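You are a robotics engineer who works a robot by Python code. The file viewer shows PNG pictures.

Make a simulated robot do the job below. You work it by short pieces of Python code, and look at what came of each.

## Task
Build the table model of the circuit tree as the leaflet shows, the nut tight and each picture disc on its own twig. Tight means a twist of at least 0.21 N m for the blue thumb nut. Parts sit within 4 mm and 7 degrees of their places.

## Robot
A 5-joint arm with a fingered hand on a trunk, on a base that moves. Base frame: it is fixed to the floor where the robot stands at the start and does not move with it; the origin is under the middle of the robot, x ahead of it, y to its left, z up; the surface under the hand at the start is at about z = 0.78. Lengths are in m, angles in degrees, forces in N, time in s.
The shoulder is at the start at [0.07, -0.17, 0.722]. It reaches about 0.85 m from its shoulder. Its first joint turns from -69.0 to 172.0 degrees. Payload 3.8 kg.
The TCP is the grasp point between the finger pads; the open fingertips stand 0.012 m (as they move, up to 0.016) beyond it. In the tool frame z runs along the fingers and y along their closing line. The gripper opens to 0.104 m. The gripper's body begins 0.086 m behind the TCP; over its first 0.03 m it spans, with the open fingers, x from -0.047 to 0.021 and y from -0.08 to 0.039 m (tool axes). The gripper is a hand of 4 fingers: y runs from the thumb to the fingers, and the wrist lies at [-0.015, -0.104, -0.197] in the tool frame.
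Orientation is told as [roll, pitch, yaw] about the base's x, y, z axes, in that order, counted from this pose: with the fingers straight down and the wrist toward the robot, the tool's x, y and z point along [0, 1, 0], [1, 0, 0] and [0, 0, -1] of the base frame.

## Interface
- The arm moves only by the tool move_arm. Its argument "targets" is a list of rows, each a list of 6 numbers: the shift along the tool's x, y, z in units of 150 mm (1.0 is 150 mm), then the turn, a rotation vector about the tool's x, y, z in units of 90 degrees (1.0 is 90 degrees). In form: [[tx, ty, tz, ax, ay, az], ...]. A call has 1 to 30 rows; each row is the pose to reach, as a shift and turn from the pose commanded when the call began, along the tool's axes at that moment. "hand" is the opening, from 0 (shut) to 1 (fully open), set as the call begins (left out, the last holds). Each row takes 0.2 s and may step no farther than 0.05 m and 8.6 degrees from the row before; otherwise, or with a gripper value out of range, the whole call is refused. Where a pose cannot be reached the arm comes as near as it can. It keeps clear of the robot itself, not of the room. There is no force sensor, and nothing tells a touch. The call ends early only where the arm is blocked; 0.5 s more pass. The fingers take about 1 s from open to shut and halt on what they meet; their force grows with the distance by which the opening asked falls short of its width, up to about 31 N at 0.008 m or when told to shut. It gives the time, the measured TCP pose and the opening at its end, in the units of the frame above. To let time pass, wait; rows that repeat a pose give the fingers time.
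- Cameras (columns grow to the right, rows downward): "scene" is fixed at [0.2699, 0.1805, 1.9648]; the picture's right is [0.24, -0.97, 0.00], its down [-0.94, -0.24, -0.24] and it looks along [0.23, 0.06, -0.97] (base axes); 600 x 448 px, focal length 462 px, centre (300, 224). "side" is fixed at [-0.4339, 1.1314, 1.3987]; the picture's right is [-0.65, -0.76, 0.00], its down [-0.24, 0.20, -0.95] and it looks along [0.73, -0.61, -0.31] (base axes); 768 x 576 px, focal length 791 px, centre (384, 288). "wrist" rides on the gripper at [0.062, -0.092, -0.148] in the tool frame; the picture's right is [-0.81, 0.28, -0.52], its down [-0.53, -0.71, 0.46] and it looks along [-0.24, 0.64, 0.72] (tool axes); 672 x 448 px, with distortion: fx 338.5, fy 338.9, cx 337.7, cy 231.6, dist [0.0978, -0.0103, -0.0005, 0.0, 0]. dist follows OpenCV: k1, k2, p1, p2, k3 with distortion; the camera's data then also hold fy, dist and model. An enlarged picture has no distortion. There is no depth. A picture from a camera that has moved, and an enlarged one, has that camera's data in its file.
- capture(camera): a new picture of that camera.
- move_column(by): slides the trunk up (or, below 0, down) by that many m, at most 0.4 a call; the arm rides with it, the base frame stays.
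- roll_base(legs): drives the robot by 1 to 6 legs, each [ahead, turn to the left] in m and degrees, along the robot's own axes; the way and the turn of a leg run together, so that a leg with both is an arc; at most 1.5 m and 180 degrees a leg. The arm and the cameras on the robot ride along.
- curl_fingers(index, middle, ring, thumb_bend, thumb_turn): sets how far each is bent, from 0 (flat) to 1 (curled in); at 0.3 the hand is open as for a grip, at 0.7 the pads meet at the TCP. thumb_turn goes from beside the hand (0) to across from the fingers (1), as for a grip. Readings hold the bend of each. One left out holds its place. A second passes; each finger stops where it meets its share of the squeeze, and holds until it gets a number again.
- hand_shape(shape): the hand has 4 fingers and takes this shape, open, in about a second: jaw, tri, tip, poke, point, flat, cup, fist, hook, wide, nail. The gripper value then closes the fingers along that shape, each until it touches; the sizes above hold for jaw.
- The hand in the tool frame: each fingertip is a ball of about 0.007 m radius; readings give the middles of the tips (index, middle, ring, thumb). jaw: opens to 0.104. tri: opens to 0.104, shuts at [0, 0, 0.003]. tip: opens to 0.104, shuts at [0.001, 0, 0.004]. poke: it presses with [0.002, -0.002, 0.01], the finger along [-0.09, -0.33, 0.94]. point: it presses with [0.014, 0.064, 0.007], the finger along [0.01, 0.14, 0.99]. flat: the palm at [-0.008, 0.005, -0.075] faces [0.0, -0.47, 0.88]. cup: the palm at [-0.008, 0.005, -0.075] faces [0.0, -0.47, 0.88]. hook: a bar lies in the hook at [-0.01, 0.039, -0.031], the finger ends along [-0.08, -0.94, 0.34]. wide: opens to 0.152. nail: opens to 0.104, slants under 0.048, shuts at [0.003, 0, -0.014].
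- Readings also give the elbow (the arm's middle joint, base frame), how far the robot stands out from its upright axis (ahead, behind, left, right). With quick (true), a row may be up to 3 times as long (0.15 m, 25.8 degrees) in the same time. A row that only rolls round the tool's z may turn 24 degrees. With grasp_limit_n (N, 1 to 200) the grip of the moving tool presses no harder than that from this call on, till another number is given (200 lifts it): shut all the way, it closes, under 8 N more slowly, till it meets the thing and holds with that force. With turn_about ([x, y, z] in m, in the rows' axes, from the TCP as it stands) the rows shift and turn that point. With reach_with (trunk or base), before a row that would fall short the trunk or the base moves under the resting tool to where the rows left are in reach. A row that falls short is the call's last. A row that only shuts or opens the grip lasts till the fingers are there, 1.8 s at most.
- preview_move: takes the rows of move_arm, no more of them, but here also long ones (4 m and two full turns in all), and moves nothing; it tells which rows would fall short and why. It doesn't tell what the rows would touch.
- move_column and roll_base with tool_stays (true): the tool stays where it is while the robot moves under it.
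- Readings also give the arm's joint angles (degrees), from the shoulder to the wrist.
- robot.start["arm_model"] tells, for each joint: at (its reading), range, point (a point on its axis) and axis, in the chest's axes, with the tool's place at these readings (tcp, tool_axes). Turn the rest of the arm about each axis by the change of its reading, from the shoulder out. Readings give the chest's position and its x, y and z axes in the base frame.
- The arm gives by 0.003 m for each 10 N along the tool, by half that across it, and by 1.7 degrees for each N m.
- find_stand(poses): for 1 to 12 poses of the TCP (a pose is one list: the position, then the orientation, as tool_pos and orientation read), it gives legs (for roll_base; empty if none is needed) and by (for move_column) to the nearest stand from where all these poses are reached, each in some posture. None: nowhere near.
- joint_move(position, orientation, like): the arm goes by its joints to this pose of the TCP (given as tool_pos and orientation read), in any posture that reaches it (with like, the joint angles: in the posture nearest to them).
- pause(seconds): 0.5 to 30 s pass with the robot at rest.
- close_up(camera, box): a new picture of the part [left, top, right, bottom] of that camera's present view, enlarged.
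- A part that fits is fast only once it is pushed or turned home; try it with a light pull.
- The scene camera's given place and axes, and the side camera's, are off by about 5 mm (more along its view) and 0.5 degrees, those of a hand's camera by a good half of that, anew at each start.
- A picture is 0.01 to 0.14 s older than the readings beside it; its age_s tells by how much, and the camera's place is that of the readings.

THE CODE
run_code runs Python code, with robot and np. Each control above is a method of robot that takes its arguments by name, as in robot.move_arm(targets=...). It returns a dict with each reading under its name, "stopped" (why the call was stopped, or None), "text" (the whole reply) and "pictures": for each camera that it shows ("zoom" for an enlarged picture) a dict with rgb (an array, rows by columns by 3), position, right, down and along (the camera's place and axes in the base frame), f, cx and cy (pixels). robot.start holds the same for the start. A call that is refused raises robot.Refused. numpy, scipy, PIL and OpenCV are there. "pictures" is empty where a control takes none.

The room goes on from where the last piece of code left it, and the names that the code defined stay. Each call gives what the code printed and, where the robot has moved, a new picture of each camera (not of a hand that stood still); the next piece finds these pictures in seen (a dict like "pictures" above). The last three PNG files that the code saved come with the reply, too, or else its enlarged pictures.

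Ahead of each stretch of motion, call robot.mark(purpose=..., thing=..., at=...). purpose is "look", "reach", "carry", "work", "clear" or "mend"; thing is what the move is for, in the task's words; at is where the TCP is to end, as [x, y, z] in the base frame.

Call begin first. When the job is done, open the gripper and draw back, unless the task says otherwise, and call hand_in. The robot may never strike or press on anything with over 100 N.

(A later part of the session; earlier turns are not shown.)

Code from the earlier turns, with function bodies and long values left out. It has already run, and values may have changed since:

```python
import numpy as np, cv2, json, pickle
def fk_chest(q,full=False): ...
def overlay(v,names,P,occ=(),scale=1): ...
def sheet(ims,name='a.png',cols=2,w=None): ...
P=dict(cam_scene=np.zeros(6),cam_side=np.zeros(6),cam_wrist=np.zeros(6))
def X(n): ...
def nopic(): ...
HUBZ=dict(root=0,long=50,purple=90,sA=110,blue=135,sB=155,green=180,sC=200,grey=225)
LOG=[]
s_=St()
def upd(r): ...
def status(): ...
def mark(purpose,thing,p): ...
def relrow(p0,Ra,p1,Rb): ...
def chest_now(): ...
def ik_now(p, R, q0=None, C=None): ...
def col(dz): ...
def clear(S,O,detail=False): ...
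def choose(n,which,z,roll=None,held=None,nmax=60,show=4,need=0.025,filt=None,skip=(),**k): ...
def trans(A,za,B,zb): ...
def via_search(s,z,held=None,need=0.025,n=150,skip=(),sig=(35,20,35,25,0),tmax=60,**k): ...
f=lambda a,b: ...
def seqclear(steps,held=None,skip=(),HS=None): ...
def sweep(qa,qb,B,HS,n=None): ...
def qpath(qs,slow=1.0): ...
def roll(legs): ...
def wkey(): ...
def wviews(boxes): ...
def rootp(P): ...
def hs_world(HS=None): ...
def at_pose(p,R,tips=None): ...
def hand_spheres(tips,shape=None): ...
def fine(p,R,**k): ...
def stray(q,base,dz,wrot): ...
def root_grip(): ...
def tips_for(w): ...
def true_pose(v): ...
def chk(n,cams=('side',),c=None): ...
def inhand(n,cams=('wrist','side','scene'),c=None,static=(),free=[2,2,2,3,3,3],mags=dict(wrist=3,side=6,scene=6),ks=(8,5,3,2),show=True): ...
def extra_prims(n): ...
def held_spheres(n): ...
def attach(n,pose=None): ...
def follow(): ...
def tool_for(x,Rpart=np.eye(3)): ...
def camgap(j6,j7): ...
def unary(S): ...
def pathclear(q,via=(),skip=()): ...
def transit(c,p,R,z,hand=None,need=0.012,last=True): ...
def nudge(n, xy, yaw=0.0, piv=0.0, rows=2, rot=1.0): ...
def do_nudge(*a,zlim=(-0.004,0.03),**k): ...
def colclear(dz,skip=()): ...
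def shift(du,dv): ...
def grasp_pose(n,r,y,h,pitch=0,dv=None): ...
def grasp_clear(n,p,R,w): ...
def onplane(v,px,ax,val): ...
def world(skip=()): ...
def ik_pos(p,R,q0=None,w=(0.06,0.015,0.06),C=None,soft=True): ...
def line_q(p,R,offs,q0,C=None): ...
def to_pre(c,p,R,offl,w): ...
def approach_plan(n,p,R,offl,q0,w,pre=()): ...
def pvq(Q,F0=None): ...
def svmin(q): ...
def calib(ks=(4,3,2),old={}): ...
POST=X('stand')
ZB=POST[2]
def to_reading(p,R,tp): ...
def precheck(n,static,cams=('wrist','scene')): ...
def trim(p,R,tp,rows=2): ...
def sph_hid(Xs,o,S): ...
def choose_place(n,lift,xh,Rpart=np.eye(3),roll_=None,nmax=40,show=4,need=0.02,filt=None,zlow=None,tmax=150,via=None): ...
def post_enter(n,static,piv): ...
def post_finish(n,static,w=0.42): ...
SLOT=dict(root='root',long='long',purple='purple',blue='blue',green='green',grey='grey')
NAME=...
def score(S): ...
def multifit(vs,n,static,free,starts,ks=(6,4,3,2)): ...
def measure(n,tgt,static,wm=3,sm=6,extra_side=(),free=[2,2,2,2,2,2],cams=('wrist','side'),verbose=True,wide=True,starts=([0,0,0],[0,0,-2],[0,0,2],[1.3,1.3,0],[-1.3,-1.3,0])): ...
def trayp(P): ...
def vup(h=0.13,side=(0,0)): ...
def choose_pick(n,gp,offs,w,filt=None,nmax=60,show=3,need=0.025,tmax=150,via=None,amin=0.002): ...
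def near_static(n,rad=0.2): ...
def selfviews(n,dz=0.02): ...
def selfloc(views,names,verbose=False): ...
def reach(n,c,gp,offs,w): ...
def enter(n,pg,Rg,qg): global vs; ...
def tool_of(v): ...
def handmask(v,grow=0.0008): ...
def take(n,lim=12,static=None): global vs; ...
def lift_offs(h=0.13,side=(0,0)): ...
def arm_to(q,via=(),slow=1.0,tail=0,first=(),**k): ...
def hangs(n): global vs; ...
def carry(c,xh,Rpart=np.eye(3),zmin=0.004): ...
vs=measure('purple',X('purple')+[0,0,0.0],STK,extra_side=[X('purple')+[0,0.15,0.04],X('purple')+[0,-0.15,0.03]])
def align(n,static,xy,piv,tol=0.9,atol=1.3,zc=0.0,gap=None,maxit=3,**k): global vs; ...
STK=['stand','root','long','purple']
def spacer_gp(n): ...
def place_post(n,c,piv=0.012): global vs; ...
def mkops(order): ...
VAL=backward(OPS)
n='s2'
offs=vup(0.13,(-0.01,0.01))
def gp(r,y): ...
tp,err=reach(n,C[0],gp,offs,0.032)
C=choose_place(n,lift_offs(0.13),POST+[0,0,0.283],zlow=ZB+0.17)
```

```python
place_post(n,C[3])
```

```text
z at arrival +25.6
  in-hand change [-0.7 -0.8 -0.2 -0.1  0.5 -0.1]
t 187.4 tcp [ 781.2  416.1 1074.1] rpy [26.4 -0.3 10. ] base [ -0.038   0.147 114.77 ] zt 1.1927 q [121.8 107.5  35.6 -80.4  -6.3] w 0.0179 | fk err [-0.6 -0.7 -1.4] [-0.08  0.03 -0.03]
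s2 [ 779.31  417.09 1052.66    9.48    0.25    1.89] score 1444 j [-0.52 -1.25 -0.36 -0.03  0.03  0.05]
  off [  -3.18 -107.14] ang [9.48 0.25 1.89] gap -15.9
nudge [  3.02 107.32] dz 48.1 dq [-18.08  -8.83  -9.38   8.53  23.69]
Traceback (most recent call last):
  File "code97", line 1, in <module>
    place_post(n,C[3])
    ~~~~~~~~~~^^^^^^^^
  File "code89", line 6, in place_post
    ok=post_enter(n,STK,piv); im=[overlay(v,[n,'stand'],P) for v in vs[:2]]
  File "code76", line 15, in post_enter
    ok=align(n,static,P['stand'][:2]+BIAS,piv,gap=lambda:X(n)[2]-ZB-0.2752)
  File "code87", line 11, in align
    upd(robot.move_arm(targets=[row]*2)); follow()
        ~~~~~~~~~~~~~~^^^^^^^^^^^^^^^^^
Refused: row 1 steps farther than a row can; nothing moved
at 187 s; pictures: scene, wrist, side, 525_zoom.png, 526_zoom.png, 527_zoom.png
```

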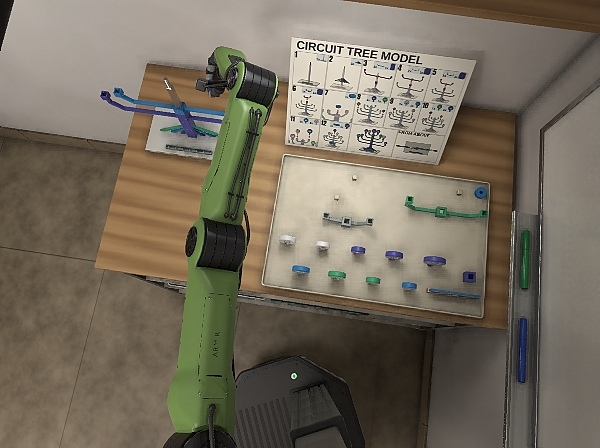

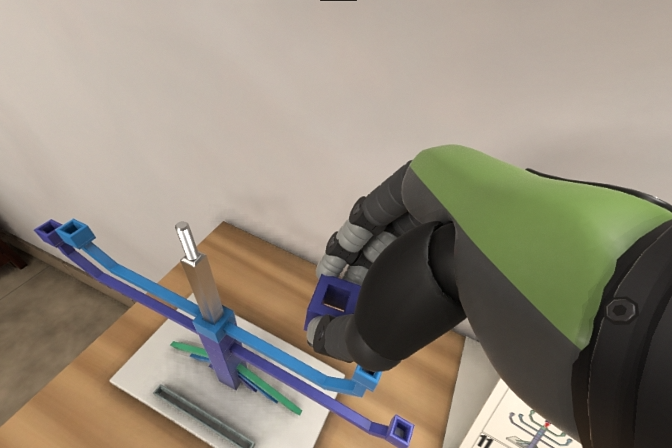

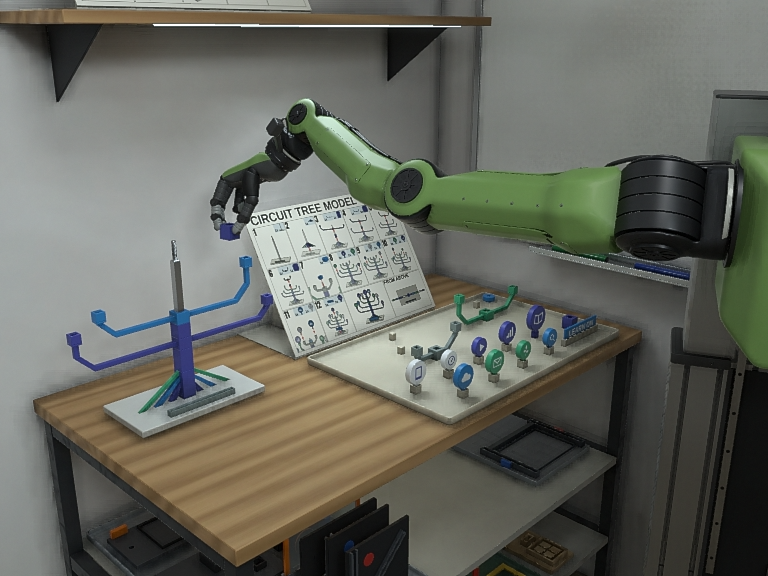

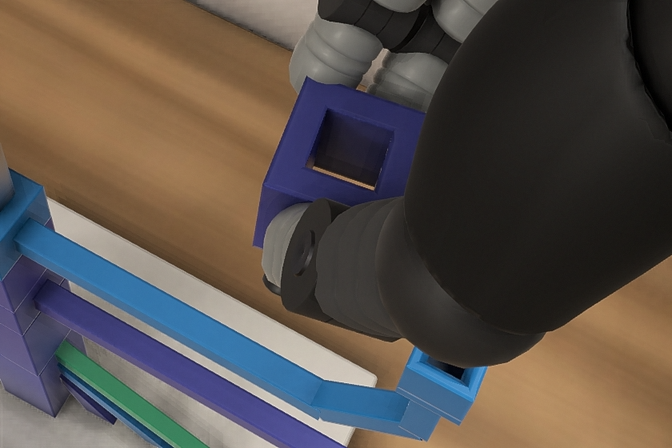

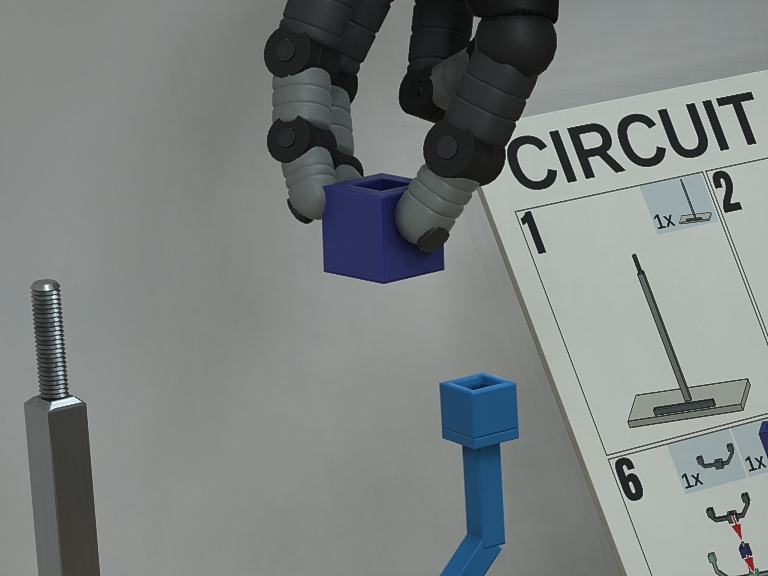

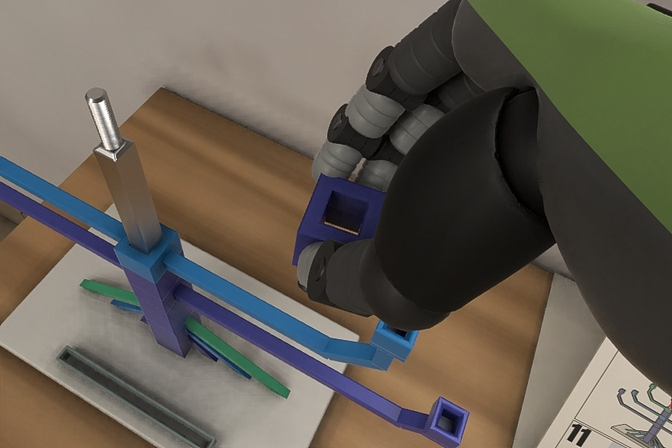

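```python
for l in LOG[-2:]: print(l['text'][:420].replace('\n',' | ')); print({k:v for k,v in l.items() if k not in LOG[0]})
print([ (i,l['text'][:150]) for i,l in enumerate(LOG) if set(l)-set(LOG[0])]); nopic()
```

```text
0.294] | robot x, y, heading:
{}
[(4, 'time_s: 17.8\ntool_pos: [0.7233, -0.0637, 0.8936]\norientation: [-4.5, -13.2, 25.7]\nwidth: 0.0462\nshape: tri\nbend: [0.52, 0.52, 0.95, 0.52, 1.0]\nfingert'), (6, 'time_s: 24.6\ntool_pos: [0.5951, -0.0659, 0.9258]\norientation: [24.8, 0.1, 21.7]\nwidth: 0.0462\nshape: tri\nbend: [0.52, 0.52, 0.95, 0.52, 1.0]\nfingertip'), (7, 'time_s: 25.1\ntool_pos: [0.5942, -0.0669, 0.9267]\norientation: [25.0, 0.0, 21.7]\nwidth: 0.0462\nshape: tri\nbend: [0.52, 0.52, 0.95, 0.52, 1.0]\nfingertip'), (11, 'time_s: 30.9\ntool_pos: [0.6021, -0.0064, 0.8842]\norientation: [25.0, -3.3, 10.8]\nwidth: 0.0324\nshape: tri\nbend: [0.57, 0.57, 0.95, 0.58, 1.0]\nfingerti'), (14, 'time_s: 35.1\ntool_pos: [0.6033, -0.0071, 0.8254]\norientation: [25.0, -3.4, 10.9]\nwidth: 0.0175\nshape: tri\nbend: [0.62, 0.62, 1.0, 0.64, 1.0]\nfingertip'), (15, 'time_s: 36.9\ntool_pos: [0.6057, -0.0363, 0.9331]\norientation: [22.0, -1.7, 9.7]\nwidth: 0.0176\nshape: tri\nbend: [0.62, 0.62, 1.0, 0.64, 1.0]\nfingertips'), (17, 'time_s: 42.8\ntool_pos: [0.7292, 0.5975, 1.1835]\norientation: [25.3, -3.1, 5.3]\nwidth: 0.0175\nshape: tri\nbend: [0.62, 0.63, 1.0, 0.64, 1.0]\nfingertips:'), (19, 'time_s: 44.7\ntool_pos: [0.7277, 0.5958, 1.115]\norientation: [25.8, -2.7, 5.3]\nwidth: 0.0175\nshape: tri\nbend: [0.62, 0.63, 1.0, 0.64, 1.0]\nfingertips: '), (21, 'time_s: 46.1\ntool_pos: [0.729, 0.5971, 1.0646]\norientation: [25.8, -2.7, 5.3]\nwidth: 0.0175\nshape: tri\nbend: [0.62, 0.63, 1.0, 0.64, 1.0]\nfingertips: '), (24, 'time_s: 51.0\ntool_pos: [0.728, 0.5961, 0.8356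]\norientation: [25.8, -2.7, 5.5]\nwidth: 0.0431\nshape: tri\nbend: [0.53, 0.53, 0.95, 0.53, 1.0]\nfingertips:'), (26, 'time_s: 57.9\ntool_pos: [0.383, 0.7906, 0.9462]\norientation: [-6.1, 17.2, -39.1]\nwidth: 0.0375\nshape: tri\nbend: [0.55, 0.55, 0.95, 0.55, 1.0]\nfingertip'), (28, 'time_s: 66.4\ntool_pos: [0.5896, -0.207, 0.8147]\norientation: [27.0, 0.1, -133.4]\nwidth: 0.0375\nshape: tri\nbend: [0.55, 0.55, 0.95, 0.55, 1.0]\nfingerti'), (29, 'time_s: 66.9\ntool_pos: [0.5918, -0.2086, 0.8153]\norientation: [27.9, 0.4, -133.5]\nwidth: 0.0375\nshape: tri\nbend: [0.55, 0.55, 0.95, 0.55, 1.0]\nfingert'), (30, 'time_s: 68.4\ntool_pos: [0.5913, -0.2085, 0.8149]\norientation: [27.8, 0.2, -133.5]\nwidth: 0.0187\nshape: tri\nbend: [0.63, 0.63, 0.98, 0.62, 1.0]\nfingert'), (31, 'time_s: 71.5\ntool_pos: [0.569, -0.1009, 0.9647]\norientation: [-7.0, 22.2, -137.2]\nwidth: 0.019\nshape: tri\nbend: [0.63, 0.63, 1.0, 0.62, 1.0]\nfingertip'), (34, 'time_s: 79.0\ntool_pos: [0.7284, 0.5935, 1.1222]\norientation: [27.6, 0.4, 5.1]\nwidth: 0.0187\nshape: tri\nbend: [0.64, 0.63, 1.0, 0.62, 1.0]\nfingertips: '), (35, 'time_s: 79.9\ntool_pos: [0.7306, 0.5963, 1.1184]\norientation: [27.7, -0.1, 4.9]\nwidth: 0.0188\nshape: tri\nbend: [0.64, 0.63, 1.0, 0.62, 1.0]\nfingertips:'), (36, 'time_s: 80.4\ntool_pos: [0.7302, 0.596, 1.1189]\norientation: [27.7, -0.1, 4.9]\nwidth: 0.0188\nshape: tri\nbend: [0.64, 0.63, 1.0, 0.62, 1.0]\nfingertips: '), (37, 'time_s: 81.5\ntool_pos: [0.7296, 0.5961, 1.1187]\norientation: [27.2, 0.0, 4.9]\nwidth: 0.0188\nshape: tri\nbend: [0.64, 0.63, 1.0, 0.62, 1.0]\nfingertips: '), (40, 'time_s: 87.1\ntool_pos: [0.7296, 0.5951, 0.8724]\norientation: [27.2, 0.0, 5.0]\nwidth: 0.043\nshape: tri\nbend: [0.53, 0.53, 0.95, 0.53, 1.0]\nfingertips: '), (43, 'time_s: 97.5\ntool_pos: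 [0.7103, 0.1401, 0.8205]\norientation: [22.5, -0.1, 6.4]\nwidth: 0.0334\nshape: tri\nbend: [0.58, 0.57, 0.95, 0.57, 1.0]\nfingertips'), (44, 'time_s: 98.6\ntool_pos: [0.7123, 0.1408, 0.8031]\norientation: [21.2, -0.3, 5.5]\nwidth: 0.0334\nshape: tri\nbend: [0.58, 0.57, 0.95, 0.57, 1.0]\nfingertips'), (45, 'time_s: 99.7\ntool_pos: [0.7129, 0.14, 0.8019]\norientation: [21.1, -0.2, 5.6]\nwidth: 0.0215\nshape: tri\nbend: [0.63, 0.63, 0.97, 0.61, 1.0]\nfingertips: '), (46, 'time_s: 102.8\ntool_pos: [0.7472, 0.3177, 1.1054]\norientation: [21.7, 0.2, 21.6]\nwidth: 0.0197\nshape: tri\nbend: [0.63, 0.64, 1.0, 0.61, 1.0]\nfingertips'), (48, 'time_s: 108.1\ntool_pos: [0.728, 0.5956, 1.132]\norientation: [20.6, 0.5, 4.8]\nwidth: 0.0204\nshape: tri\nbend: [0.64, 0.63, 1.0, 0.62, 1.0]\nfingertips: ['), (49, 'time_s: 108.7\ntool_pos: [0.7292, 0.5962, 1.1316]\norientation: [20.6, 0.5, 4.8]\nwidth: 0.0203\nshape: tri\nbend: [0.63, 0.63, 1.0, 0.61, 1.0]\nfingertips:'), (50, 'time_s: 109.5\ntool_pos: [0.7293, 0.5957, 1.1246]\norientation: [21.1, -0.7, 7.0]\nwidth: 0.0203\nshape: tri\nbend: [0.63, 0.63, 1.0, 0.61, 1.0]\nfingertips'), (53, 'time_s: 114.5\ntool_pos: [0.7297, 0.5962, 0.9023]\norientation: [21.2, -0.9, 7.3]\nwidth: 0.0444\nshape: tri\nbend: [0.53, 0.53, 0.95, 0.52, 1.0]\nfingertip'), (56, 'time_s: 125.8\ntool_pos: [0.5489, 0.2779, 0.8253]\norientation: [26.6, -0.7, 61.2]\nwidth: 0.0368\nshape: tri\nbend: [0.56, 0.57, 0.95, 0.55, 1.0]\nfingerti'), (57, 'time_s: 126.9\ntool_pos: [0.5508, 0.2776, 0.8039]\norientation: [25.0, -0.4, 60.4]\nwidth: 0.0368\nshape: tri\nbend: [0.56, 0.57, 0.95, 0.55, 1.0]\nfingerti'), (58, 'time_s: 128.8\ntool_pos: [0.5501, 0.2786, 0.8055]\norientation: [25.0, -0.4, 60.4]\nwidth: 0.0202\nshape: tri\nbend: [0.64, 0.64, 1.0, 0.6, 1.0]\nfingertips'), (59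, 'time_s: 131.0\ntool_pos: [0.5511, 0.2796, 0.9344]\norientation: [33.4, 13.2, 64.9]\nwidth: 0.0202\nshape: tri\nbend: [0.64, 0.64, 1.0, 0.6, 1.0]\nfingertips'), (61, 'time_s: 137.6\ntool_pos: [0.7295, 0.5959, 1.1672]\norientation: [25.8, 0.1, 3.2]\nwidth: 0.0192\nshape: tri\nbend: [0.64, 0.64, 1.0, 0.62, 1.0]\nfingertips:'), (62, 'time_s: 138.2\ntool_pos: [0.7313, 0.5958, 1.1685]\norientation: [25.4, -0.1, 3.0]\nwidth: 0.0192\nshape: tri\nbend: [0.64, 0.64, 1.0, 0.62, 1.0]\nfingertips'), (63, 'time_s: 138.9\ntool_pos: [0.7292, 0.5971, 1.1701]\norientation: [25.5, 0.1, 3.1]\nwidth: 0.0192\nshape: tri\nbend: [0.64, 0.64, 1.0, 0.62, 1.0]\nfingertips:'), (66, 'time_s: 144.9\ntool_pos: [0.7303, 0.5953, 0.9241]\norientation: [25.4, -0.2, 3.0]\nwidth: 0.0432\nshape: tri\nbend: [0.53, 0.53, 0.95, 0.53, 1.0]\nfingertip'), (69, 'time_s: 153.1\ntool_pos: [0.6468, 0.1769, 0.8234]\norientation: [23.9, 0.6, 6.6]\nwidth: 0.0362\nshape: tri\nbend: [0.56, 0.57, 0.95, 0.55, 1.0]\nfingertips'), (70, 'time_s: 154.1\ntool_pos: [0.6476, 0.176, 0.8005]\norientation: [22.2, -0.6, 5.7]\nwidth: 0.0363\nshape: tri\nbend: [0.56, 0.57, 0.95, 0.55, 1.0]\nfingertips'), (71, 'time_s: 155.9\ntool_pos: [0.6478, 0.176, 0.801]\norientation: [22.2, -0.6, 5.7]\nwidth: 0.016\nshape: tri\nbend: [0.63, 0.63, 1.0, 0.63, 1.0]\nfingertips: ['), (72, 'time_s: 157.7\ntool_pos: [0.6479, 0.1747, 0.9296]\norientation: [26.3, 0.5, 9.0]\nwidth: 0.0172\nshape: tri\nbend: [0.63, 0.63, 1.0, 0.63, 1.0]\nfingertips:'), (74, 'time_s: 161.3\ntool_pos: [0.7283, 0.5935, 1.177]\norientation: [22.0, -0.4, 3.8]\nwidth: 0.0162\nshape: tri\nbend: [0.63, 0.63, 1.0, 0.63, 1.0]\nfingertips:'), (75, 'time_s: 162.5\ntool_pos: [0.7301, 0.5979, 1.1731]\norientation: [21.7, 0.3, 2.6]\nwidth: 0.0151\nshape: tri\nbend: [0.63, 0.63, 1.0, 0.63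, 1.0]\nfingertips:'), (78, 'time_s: 168.4\ntool_pos: [0.7293, 0.599, 0.9442]\norientation: [21.8, 0.2, 2.6]\nwidth: 0.0429\nshape: tri\nbend: [0.53, 0.53, 0.95, 0.53, 1.0]\nfingertips:'), (81, 'time_s: 176.8\ntool_pos: [0.7091, -0.0807, 0.8844]\norientation: [29.3, 1.8, -10.6]\nwidth: 0.0335\nshape: tri\nbend: [0.58, 0.58, 0.95, 0.56, 1.0]\nfingert'), (83, 'time_s: 179.4\ntool_pos: [0.7187, -0.079, 0.8245]\norientation: [26.2, 0.4, -13.6]\nwidth: 0.0335\nshape: tri\nbend: [0.58, 0.58, 0.95, 0.56, 1.0]\nfingerti'), (84, 'time_s: 180.4\ntool_pos: [0.7217, -0.0814, 0.8079]\norientation: [24.9, -0.1, -15.5]\nwidth: 0.0335\nshape: tri\nbend: [0.58, 0.58, 0.95, 0.56, 1.0]\nfinger'), (86, 'time_s: 182.2\ntool_pos: [0.7203, -0.0822, 0.8047]\norientation: [24.8, -0.1, -15.6]\nwidth: 0.0219\nshape: tri\nbend: [0.63, 0.64, 0.96, 0.6, 1.0]\nfingert'), (87, 'time_s: 185.1\ntool_pos: [0.7921, -0.0302, 1.0757]\norientation: [26.5, -0.4, -20.1]\nwidth: 0.0188\nshape: tri\nbend: [0.64, 0.64, 1.0, 0.61, 1.0]\nfingert')]
at 187 s; pictures: a.png
```

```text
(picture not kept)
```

```python
import inspect
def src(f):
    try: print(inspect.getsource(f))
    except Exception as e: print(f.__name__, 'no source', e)
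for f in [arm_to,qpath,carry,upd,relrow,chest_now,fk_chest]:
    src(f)
```

```text
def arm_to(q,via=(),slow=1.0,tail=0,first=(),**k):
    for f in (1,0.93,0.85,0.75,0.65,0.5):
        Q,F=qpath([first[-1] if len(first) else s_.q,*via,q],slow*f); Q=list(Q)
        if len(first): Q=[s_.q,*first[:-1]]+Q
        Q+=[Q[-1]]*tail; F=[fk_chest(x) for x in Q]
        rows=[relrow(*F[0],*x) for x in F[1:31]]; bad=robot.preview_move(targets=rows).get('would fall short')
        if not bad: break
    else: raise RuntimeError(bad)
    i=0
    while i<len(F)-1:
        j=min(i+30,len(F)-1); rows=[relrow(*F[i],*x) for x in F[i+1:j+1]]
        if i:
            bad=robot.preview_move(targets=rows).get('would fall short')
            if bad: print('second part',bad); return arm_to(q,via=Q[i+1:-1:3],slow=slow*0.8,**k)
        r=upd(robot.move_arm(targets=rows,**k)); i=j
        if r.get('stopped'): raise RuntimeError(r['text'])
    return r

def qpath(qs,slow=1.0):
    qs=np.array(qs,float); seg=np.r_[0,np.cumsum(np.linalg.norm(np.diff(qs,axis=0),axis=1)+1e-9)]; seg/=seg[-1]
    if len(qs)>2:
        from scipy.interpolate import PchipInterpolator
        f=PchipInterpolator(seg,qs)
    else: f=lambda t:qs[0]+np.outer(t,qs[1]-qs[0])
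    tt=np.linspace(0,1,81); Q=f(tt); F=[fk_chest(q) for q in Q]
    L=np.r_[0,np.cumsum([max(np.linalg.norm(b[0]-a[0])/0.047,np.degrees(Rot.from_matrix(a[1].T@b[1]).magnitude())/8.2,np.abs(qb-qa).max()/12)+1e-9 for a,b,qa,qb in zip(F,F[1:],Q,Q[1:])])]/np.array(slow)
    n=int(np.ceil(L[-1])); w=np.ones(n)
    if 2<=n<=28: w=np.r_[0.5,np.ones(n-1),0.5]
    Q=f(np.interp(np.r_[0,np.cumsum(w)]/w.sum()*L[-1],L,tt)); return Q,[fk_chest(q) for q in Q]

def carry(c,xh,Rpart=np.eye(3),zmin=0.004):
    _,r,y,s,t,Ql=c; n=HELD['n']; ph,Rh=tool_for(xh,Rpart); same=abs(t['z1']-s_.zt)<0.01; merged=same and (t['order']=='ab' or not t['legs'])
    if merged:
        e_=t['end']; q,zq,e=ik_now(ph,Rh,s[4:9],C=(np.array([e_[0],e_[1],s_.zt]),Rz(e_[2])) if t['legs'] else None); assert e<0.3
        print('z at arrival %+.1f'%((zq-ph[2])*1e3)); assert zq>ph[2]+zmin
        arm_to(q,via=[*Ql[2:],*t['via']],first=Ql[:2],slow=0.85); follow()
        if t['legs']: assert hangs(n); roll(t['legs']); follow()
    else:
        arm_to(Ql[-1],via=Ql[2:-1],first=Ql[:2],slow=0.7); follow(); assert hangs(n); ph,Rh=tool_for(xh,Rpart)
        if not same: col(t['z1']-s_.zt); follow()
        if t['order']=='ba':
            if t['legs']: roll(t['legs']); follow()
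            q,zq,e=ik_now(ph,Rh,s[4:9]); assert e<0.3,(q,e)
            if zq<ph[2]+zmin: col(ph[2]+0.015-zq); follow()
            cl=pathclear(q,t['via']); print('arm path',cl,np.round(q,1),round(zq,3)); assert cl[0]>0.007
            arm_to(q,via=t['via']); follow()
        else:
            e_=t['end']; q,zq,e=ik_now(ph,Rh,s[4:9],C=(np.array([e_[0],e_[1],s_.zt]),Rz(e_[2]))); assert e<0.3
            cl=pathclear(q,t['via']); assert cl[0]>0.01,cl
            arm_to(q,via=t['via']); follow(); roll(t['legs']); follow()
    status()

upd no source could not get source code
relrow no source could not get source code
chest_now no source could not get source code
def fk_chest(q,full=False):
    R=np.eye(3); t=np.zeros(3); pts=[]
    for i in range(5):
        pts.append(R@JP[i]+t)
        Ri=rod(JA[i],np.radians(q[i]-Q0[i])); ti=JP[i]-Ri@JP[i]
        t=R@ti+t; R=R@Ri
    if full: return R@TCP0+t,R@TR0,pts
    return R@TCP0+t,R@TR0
at 187 s; pictures: none, as the robot has not moved
```

```python
def arm_to(q,via=(),slow=1.0,tail=0,first=(),_depth=0,**k):
    for f in (1,0.93,0.85,0.75,0.65,0.5):
        Q,F=qpath([first[-1] if len(first) else s_.q,*via,q],slow*f); Q=list(Q)
        if len(first): Q=[s_.q,*first[:-1]]+Q
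        Q+=[Q[-1]]*tail; F=[fk_chest(x) for x in Q]
        rows=[relrow(*F[0],*x) for x in F[1:31]]; bad=robot.preview_move(targets=rows).get('would fall short')
        if not bad: break
    else: raise RuntimeError(bad)
    i=0
    while i<len(F)-1:
        j=min(i+30,len(F)-1); rows=[relrow(*F[i],*x) for x in F[i+1:j+1]]
        if i:
            bad=robot.preview_move(targets=rows).get('would fall short')
            if bad: print('second part',bad); return arm_to(q,via=Q[i+1:-1:3],slow=slow*0.8,_depth=_depth+1,**k)
        r=upd(robot.move_arm(targets=rows,**k)); i0=i; i=j
        if r.get('stopped'): raise RuntimeError(r['text'])
        short=[kk for kk in r if 'out of reach' in kk]
        if short or np.abs(s_.q-np.array(Q[j])).max()>2.5:
            print('ended short:',[r[kk] for kk in short],np.round(s_.q,1),np.round(Q[j],1))
            kk=i0+int(np.argmin([np.abs(np.array(x)-s_.q).max() for x in Q[i0:j+1]]))
            if _depth>=2 or np.abs(np.array(Q[kk])-s_.q).max()>9: raise RuntimeError('arm ended short')
            if np.abs(s_.q-np.array(q)).max()>2.5:
                return arm_to(q,via=Q[kk+2:-1:2],slow=slow*0.6,_depth=_depth+1,**k)
    return r
status()
ph,Rh=tool_for(POST+[0,0,0.283]); q,zq,e=ik_now(ph,Rh,[104,99,26,-72,17]); print(q,zq,ph,e)
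print(pathclear(q))
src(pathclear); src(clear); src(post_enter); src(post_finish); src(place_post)
```

```text
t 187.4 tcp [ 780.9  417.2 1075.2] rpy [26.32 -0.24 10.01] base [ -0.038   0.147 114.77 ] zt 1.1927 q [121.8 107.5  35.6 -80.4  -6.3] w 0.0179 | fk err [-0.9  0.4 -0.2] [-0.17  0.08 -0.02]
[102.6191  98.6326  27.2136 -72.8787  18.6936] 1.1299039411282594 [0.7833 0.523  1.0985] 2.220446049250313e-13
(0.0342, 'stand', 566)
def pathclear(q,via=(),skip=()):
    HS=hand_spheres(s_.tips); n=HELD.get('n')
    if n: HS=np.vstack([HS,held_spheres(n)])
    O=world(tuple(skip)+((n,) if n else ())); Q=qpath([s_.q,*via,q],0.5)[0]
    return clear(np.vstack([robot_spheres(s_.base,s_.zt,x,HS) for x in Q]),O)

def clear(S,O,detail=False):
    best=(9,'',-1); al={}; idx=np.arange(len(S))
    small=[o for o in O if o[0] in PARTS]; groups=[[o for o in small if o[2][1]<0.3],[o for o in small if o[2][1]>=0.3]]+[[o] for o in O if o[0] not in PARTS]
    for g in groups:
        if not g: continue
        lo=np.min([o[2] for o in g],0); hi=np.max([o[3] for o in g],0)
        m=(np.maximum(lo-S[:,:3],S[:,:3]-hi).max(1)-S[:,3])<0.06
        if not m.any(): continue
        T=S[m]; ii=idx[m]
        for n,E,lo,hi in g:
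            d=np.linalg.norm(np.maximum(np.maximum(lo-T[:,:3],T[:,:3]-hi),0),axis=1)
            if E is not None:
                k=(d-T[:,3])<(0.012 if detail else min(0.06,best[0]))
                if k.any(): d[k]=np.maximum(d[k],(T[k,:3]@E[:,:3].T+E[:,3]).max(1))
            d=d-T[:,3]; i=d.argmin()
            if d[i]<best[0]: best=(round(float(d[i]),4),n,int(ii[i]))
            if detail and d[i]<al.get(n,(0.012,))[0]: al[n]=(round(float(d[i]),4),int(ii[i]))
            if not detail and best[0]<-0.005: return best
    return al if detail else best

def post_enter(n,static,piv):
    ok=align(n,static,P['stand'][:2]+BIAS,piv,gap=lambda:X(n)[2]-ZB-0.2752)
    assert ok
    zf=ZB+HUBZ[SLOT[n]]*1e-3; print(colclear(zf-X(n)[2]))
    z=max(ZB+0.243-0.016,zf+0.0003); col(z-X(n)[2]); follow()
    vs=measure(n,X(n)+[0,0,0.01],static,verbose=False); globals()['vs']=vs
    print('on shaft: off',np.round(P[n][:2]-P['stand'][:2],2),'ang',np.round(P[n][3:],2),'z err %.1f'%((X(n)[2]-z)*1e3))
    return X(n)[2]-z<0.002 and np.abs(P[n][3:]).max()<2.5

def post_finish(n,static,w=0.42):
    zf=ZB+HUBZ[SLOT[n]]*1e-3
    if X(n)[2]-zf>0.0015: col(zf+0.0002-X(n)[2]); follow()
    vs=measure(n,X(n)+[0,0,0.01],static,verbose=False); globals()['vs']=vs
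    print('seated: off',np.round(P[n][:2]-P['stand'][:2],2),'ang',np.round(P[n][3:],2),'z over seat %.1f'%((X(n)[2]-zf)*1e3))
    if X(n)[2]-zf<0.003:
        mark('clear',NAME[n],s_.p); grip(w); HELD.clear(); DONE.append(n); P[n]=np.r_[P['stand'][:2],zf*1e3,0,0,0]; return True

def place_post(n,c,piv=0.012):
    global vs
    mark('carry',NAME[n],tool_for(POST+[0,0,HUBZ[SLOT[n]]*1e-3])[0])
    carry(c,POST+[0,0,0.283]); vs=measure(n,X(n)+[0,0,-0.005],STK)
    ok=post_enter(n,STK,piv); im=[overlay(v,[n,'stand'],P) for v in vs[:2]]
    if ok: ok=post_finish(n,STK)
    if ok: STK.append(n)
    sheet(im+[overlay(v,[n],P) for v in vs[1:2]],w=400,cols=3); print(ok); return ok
at 187 s; pictures: none, as the robot has not moved
```

```python
mark('carry',NAME['s2'],tool_for(POST+[0,0,HUBZ[SLOT['s2']]*1e-3])[0])
arm_to(q,slow=0.8); follow(); status()
vs=measure('s2',X('s2')+[0,0,-0.005],STK)
print(P['s2'],P['stand'])
sheet([overlay(v,['s2','stand'],P) for v in vs[:3]],w=400,cols=3)
```

```text
t 189.2 tcp [ 784.4  520.9 1128.4] rpy [24.8 -0.4  0.5] base [ -0.038   0.148 114.737] zt 1.1928 q [103.   98.7  27.  -72.7  18.6] w 0.0181 | fk err [ 0.1 -1.3 -0.4] [-0.05 -0.06 -0.08]
s2 [ 782.24  521.82 1106.68   -0.76    0.57    0.34] score 1076 j [-0.42 -0.7  -0.74  0.02 -0.06  0.03]
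[ 782.2434  521.821  1106.6767   -0.7636    0.5667    0.3414] [782.611  523.6075 793.3367  -0.0028   0.       0.    ]
at 189 s; pictures: scene, wrist, side, a.png
```

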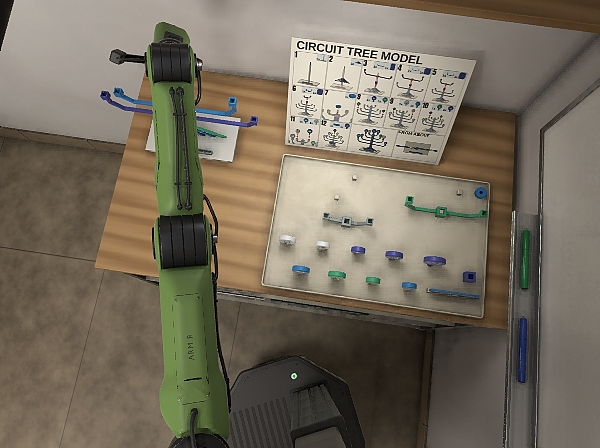

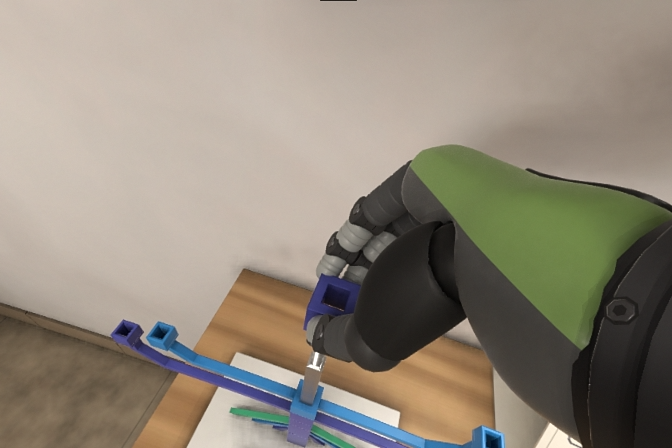

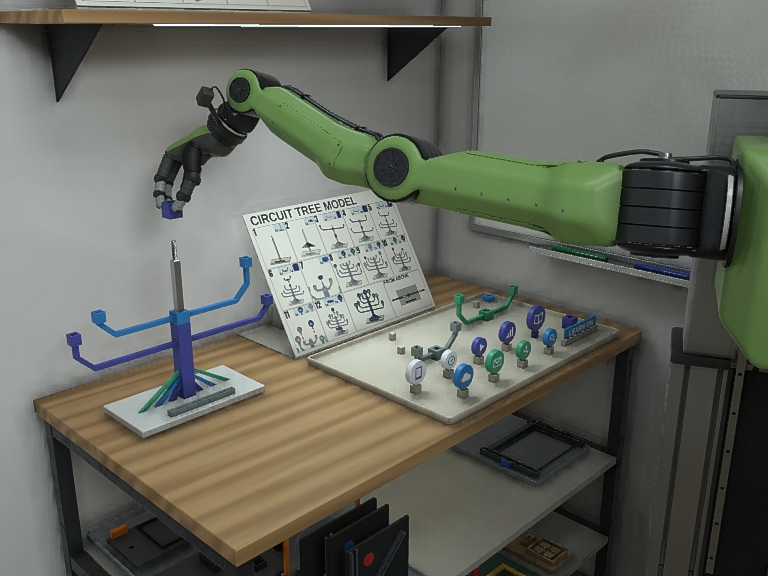

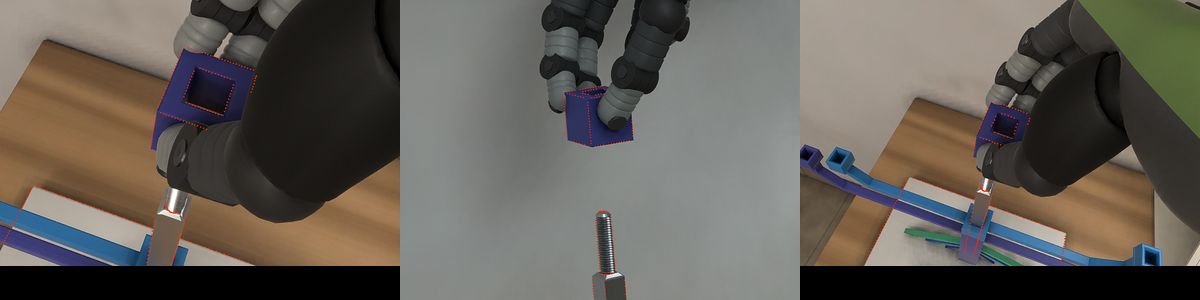

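```python
n='s2'
ok=post_enter(n,STK,0.012); im=[overlay(v,[n,'stand'],P) for v in vs[:2]]
if ok: ok=post_finish(n,STK)
if ok: STK.append(n)
sheet(im+[overlay(v,[n],P) for v in vs[1:2]],w=400,cols=3); print(ok); status()
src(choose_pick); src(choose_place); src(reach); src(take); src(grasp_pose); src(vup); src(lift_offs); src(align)
```

```text
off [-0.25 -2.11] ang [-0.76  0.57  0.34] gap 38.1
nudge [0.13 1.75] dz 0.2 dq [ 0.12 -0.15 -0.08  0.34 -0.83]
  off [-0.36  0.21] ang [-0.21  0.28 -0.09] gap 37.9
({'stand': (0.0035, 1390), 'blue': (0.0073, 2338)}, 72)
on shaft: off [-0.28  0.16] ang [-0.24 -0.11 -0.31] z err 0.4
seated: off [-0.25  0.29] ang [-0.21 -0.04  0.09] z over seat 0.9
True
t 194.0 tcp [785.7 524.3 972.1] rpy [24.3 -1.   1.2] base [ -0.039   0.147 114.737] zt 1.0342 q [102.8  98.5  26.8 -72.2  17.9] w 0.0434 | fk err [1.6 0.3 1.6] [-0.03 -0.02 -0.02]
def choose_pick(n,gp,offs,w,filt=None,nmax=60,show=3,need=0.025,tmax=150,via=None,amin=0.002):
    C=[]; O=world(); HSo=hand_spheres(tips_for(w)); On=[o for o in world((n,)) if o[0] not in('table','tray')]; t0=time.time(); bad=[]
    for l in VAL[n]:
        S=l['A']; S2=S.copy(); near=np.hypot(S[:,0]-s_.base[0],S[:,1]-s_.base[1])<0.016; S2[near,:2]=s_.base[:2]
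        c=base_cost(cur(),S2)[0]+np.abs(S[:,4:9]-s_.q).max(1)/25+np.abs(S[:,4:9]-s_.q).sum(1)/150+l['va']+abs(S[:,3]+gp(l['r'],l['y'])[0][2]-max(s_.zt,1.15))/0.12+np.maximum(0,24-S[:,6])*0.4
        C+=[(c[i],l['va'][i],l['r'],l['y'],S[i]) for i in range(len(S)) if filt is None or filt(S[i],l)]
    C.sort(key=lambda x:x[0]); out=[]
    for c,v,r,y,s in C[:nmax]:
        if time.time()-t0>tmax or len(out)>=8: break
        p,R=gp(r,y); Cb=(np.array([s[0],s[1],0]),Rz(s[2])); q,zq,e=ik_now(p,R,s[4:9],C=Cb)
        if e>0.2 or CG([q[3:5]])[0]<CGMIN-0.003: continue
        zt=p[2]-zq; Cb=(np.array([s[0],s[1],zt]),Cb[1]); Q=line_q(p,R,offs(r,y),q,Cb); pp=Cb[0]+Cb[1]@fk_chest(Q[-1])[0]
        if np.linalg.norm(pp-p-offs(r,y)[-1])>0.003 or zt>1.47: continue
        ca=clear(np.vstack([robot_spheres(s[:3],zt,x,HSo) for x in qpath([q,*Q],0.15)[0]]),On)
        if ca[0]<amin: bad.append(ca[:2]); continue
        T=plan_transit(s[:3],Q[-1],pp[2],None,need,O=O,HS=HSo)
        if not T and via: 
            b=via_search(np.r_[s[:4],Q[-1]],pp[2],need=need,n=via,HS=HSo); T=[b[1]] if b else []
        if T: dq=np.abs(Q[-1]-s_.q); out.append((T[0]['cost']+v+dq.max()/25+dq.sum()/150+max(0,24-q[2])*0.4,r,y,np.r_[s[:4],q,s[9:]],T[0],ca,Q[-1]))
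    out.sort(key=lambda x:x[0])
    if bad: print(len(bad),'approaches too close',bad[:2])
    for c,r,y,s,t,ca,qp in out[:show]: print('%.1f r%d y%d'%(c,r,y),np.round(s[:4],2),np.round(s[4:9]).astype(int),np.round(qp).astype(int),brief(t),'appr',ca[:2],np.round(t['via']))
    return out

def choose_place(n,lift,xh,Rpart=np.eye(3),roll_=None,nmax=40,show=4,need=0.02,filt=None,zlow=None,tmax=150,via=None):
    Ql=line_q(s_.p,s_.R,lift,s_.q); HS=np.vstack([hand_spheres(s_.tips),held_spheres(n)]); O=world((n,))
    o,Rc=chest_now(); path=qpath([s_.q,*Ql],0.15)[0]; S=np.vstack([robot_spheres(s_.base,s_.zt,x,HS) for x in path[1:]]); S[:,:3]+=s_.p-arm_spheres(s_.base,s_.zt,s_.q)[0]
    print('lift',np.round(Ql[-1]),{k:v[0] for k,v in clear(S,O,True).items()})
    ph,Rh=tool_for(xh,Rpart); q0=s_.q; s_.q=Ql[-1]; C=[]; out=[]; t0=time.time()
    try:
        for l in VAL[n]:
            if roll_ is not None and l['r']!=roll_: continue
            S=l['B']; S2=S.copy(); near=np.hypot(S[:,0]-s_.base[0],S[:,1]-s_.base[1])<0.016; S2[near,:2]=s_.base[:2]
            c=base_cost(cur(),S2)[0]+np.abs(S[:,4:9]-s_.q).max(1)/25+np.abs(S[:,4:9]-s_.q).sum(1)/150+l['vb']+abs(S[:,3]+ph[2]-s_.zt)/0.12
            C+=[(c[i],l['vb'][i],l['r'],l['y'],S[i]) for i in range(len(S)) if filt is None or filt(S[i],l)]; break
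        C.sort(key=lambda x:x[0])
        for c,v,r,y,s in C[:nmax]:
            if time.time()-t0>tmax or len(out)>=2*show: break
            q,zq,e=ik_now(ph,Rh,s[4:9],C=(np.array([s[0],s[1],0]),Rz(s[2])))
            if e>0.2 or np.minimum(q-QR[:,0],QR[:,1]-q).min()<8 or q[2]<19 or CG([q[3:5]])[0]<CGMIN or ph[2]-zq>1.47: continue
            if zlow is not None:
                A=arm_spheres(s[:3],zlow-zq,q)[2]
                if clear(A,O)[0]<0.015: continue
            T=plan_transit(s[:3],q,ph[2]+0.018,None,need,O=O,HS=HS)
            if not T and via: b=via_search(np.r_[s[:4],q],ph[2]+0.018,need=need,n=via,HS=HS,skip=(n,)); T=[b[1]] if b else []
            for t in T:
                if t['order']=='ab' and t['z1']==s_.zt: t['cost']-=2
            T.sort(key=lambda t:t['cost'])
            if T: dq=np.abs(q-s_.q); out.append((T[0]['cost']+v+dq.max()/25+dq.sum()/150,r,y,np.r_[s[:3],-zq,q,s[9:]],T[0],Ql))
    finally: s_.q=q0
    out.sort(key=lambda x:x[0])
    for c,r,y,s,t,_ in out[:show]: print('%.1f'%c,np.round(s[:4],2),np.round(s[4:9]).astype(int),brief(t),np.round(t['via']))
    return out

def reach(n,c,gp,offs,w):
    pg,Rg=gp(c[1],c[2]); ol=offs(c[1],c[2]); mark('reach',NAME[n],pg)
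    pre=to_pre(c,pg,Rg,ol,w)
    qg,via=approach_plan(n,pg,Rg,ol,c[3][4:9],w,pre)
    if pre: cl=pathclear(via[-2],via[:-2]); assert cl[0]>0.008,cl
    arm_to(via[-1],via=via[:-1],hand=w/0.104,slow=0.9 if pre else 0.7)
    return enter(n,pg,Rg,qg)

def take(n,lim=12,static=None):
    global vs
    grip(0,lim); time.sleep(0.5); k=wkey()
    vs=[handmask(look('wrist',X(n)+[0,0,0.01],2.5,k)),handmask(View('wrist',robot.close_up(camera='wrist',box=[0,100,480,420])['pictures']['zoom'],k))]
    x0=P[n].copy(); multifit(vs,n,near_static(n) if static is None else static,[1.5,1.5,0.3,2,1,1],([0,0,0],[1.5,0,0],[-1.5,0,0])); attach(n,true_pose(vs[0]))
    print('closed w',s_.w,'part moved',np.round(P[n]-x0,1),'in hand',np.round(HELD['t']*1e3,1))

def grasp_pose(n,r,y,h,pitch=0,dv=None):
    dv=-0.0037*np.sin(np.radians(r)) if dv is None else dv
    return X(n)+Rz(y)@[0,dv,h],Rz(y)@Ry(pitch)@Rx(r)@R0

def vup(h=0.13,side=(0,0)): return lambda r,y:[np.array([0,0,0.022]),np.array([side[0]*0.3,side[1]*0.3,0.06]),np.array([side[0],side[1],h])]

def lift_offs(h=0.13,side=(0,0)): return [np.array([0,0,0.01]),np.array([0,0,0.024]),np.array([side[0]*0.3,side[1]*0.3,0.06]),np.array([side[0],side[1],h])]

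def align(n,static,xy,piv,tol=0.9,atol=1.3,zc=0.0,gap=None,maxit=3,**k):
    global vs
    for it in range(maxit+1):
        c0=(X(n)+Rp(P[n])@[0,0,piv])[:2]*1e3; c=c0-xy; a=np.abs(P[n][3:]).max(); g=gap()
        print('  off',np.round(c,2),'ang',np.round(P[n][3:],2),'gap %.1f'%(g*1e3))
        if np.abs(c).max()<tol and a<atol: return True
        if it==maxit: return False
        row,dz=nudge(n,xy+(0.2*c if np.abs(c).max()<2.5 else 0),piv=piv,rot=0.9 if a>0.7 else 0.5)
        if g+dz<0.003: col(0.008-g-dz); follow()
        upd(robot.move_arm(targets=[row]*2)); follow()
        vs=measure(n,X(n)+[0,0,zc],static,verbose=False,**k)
at 194 s; pictures: scene, wrist, side, a.png
```

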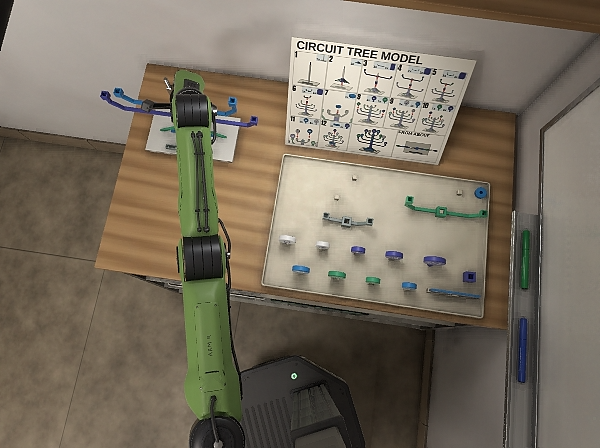

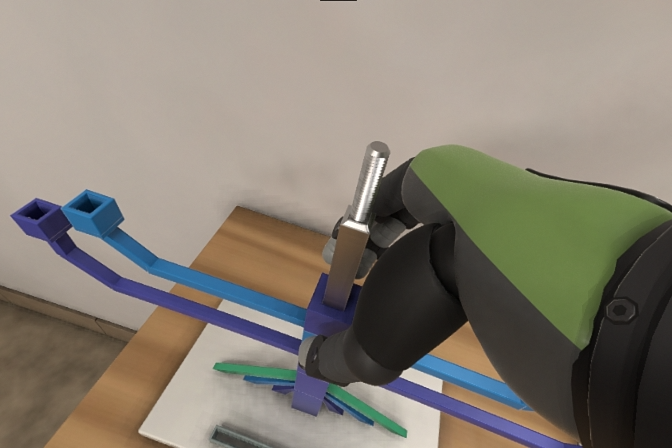

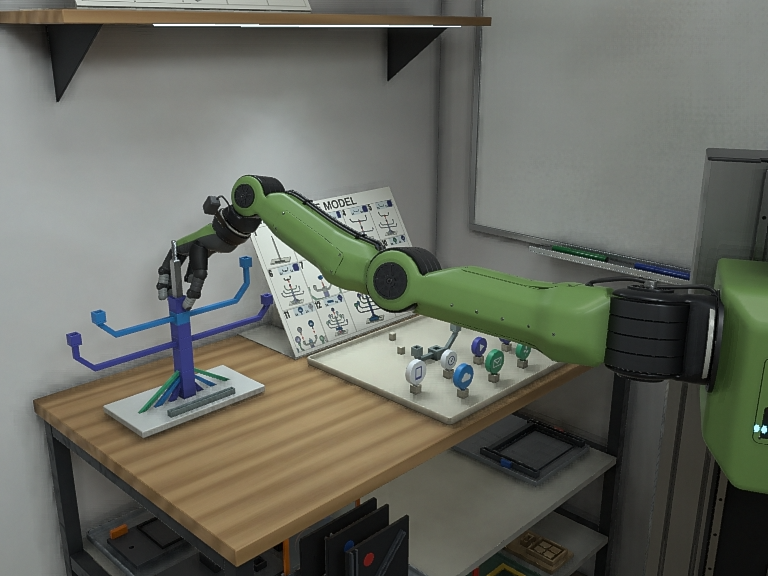

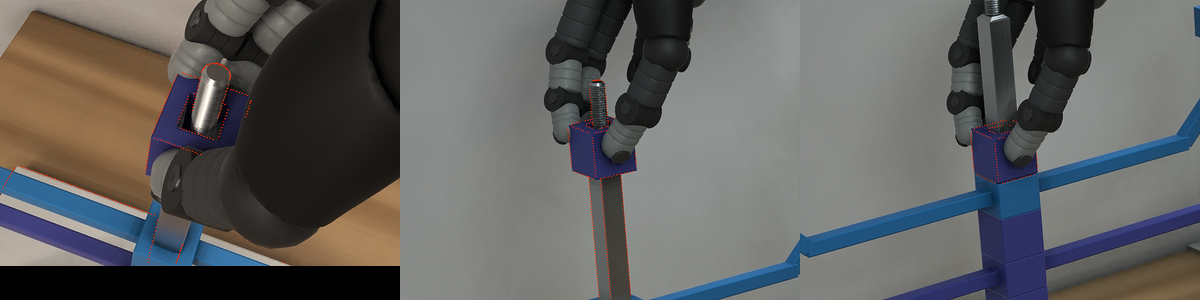

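```python
for k in VAL: print(k,[(l['r'],l['y'],len(l['A']),len(l['B'])) for l in VAL[k]][:8])
n='green'
for r in (0,6,12,15,18,24):
  for h in (0.013,0.015,0.018):
    p,R=grasp_pose(n,r,0,h); a=grasp_clear(n,p,R,0.043)
    # at post
    seat=POST+[0,0,0.180]; p2=p-X(n)+seat
    S=at_pose(p2,R,tips_for(0.022)); b=clear(np.vstack([S+[0,0,z,0] for z in np.arange(0,0.1,0.003)]),world((n,)),True)
    print(r,h,{k:v[0] for k,v in a.items()},'| post',{k:v for k,v in b.items()})
print(len(S))
```

```text
book [(0, 0, 469, 403), (12, 0, 420, 462)]
plate [(0, 0, 260, 390)]
gauge [(0, 0, 635, 389)]
cloud [(0, 0, 627, 426), (12, 0, 598, 473), (24, 0, 562, 479)]
bars [(0, 0, 513, 355), (12, 0, 548, 429)]
plant [(0, 0, 537, 437), (12, 0, 548, 475), (24, 0, 501, 521)]
lens [(0, 0, 500, 332), (12, 0, 464, 433)]
phone [(0, 0, 667, 438), (12, 0, 662, 474), (24, 0, 607, 517)]
mail [(0, 0, 592, 299), (12, 0, 561, 396)]
play [(0, 0, 569, 428), (12, 0, 594, 392), (24, 0, 561, 384)]
nut [(0, -30, 12, 403), (0, -60, 35, 403), (0, -90, 19, 403)]
grey [(0, np.float64(-2.0461687134838473), 430, 403), (12, np.float64(-2.0461687134838473), 577, 463)]
s3 [(10, np.float64(-88.49010234966151), 293, 456)]
green [(12, np.float64(-0.07660269188025162), 341, 463)]
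s2 [(25, np.float64(-111.2066335226348), 86, 483), (25, np.float64(-21.20663352263481), 238, 483)]
0 0.013 {'table': 0.0014} | post {'stand': (-0.0022, 49), 's2': (0.0043, 47)}
0 0.015 {'table': 0.0034} | post {'stand': (-0.0002, 49), 's2': (0.0059, 47)}
0 0.018 {'table': 0.0064} | post {'stand': (0.0022, 36), 's2': (0.0085, 47)}
6 0.013 {'table': 0.0011} | post {'stand': (-0.0021, 49), 's2': (0.0037, 23)}
6 0.015 {'table': 0.0031} | post {'stand': (-0.0001, 49), 's2': (0.0053, 23)}
6 0.018 {'table': 0.0061} | post {'stand': (0.0029, 49), 's2': (0.0078, 23)}
12 0.013 {'table': 0.0002} | post {'stand': (0.0021, 49), 's2': (0.003, 23)}
12 0.015 {'table': 0.0022} | post {'stand': (0.0032, 49), 's2': (0.0046, 23)}
12 0.018 {'table': 0.0052} | post {'stand': (0.0056, 49), 's2': (0.0071, 23)}
15 0.013 {'table': -0.0002} | post {'stand': (0.0057, 47), 's2': (0.0027, 23)}
15 0.015 {'table': 0.0018} | post {'stand': (0.0057, 47), 's2': (0.0042, 23)}
15 0.018 {'table': 0.0048} | post {'stand': (0.0057, 47), 's2': (0.0067, 23)}
18 0.013 {'table': -0.0006} | post {'stand': (0.0057, 47), 's2': (0.0025, 23)}
18 0.015 {'table': 0.0014} | post {'stand': (0.0057, 47), 's2': (0.0039, 23)}
18 0.018 {'table': 0.0044} | post {'stand': (0.0057, 47), 's2': (0.0064, 23)}
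24 0.013 {'table': -0.0013} | post {'stand': (0.0057, 47), 's2': (0.002, 23)}
24 0.015 {'table': 0.0007} | post {'stand': (0.0057, 47), 's2': (0.0034, 23)}
24 0.018 {'table': 0.0037} | post {'stand': (0.0057, 47), 's2': (0.0058, 23)}
61
at 194 s; pictures: none, as the robot has not moved
```

```python
n='green'
gp=lambda r,y: grasp_pose('green',r,y,0.0155); offs=vup(0.13); w=0.043
C=choose_pick(n,gp,offs,w)
if not C: C=choose_pick(n,gp,vup(0.13,(0,0.04)),w)
print(colclear(0.2))
```

```text
188.3 r12 y0 [-0.04  0.15 80.    0.4 ] [141 128  25 -69 -60] [138 122  41 -92 -53] cost 4.6 col +0.170 ba legs [[0.0, -34.74]] col +0.000 clear (0.035, 'shelf', 766) end (0.0942, 'ledge', 65) appr (0.0164, 'peg_green') []
192.6 r12 y0 [-0.04  0.05 95.    0.4 ] [147 134  46 -77 -56] [141 128  59 -97 -49] cost 5.9 col +0.166 ba legs [[0.0, -31.14], [-0.1, 11.4]] col +0.000 clear (0.0387, 'shelf', 766) end (0.098, 'green', 22) appr (0.0164, 'peg_green') []
193.7 r12 y0 [-0.04  0.1  85.    0.45] [146 132  27 -65 -61] [145 125  46 -91 -56] cost 6.8 col +0.175 ba legs [[0.0, -22.61], [-0.05, -7.12]] col +0.040 clear (0.0298, 'shelf', 766) end (0.0556, 'wall', 10) appr (0.0164, 'peg_green') []
({'s2': (0.0062, 58)}, 72)
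at 194 s; pictures: none, as the robot has not moved
```

```python
tp,err=reach(n,C[0],gp,offs,w); status()
sheet([overlay(v,[n],P) for v in vs[:3]],w=400,cols=3)
```

```text
rot err [ 0.01  1.31 -0.05] q [141.9 128.   25.7 -70.6 -59.7] clear {'green': 0.0101, 'table': 0.0025}
  selfloc j [-0.58  0.66 -0.91  0.02  0.04  0.03] score 318
  rot err [ 0.01  0.7  -0.03] dist [  2.1  -0.9 -19.7]
  selfloc j [-1.06  0.11 -0.32  0.01  0.05  0.  ] score 327
  err [0.2 0.7 1.5] rpy [12.9  0.   0. ] tips [[29.1, 9.4, 15.4], [29.7, -7.5, 11.6], [-29.4, 1.1, 14.1]]
t 202.7 tcp [ 661.7 -162.3  801.2] rpy [12.92 -0.01  0.02] base [-0.039  0.147 79.944] zt 1.2046 q [141.5 127.7  25.4 -70.2 -59.4] w 0.0434 | fk err [ 0.9  0.6 -1. ] [-0.11 -0.02  0.11]
at 203 s; pictures: scene, wrist, side, a.png
```

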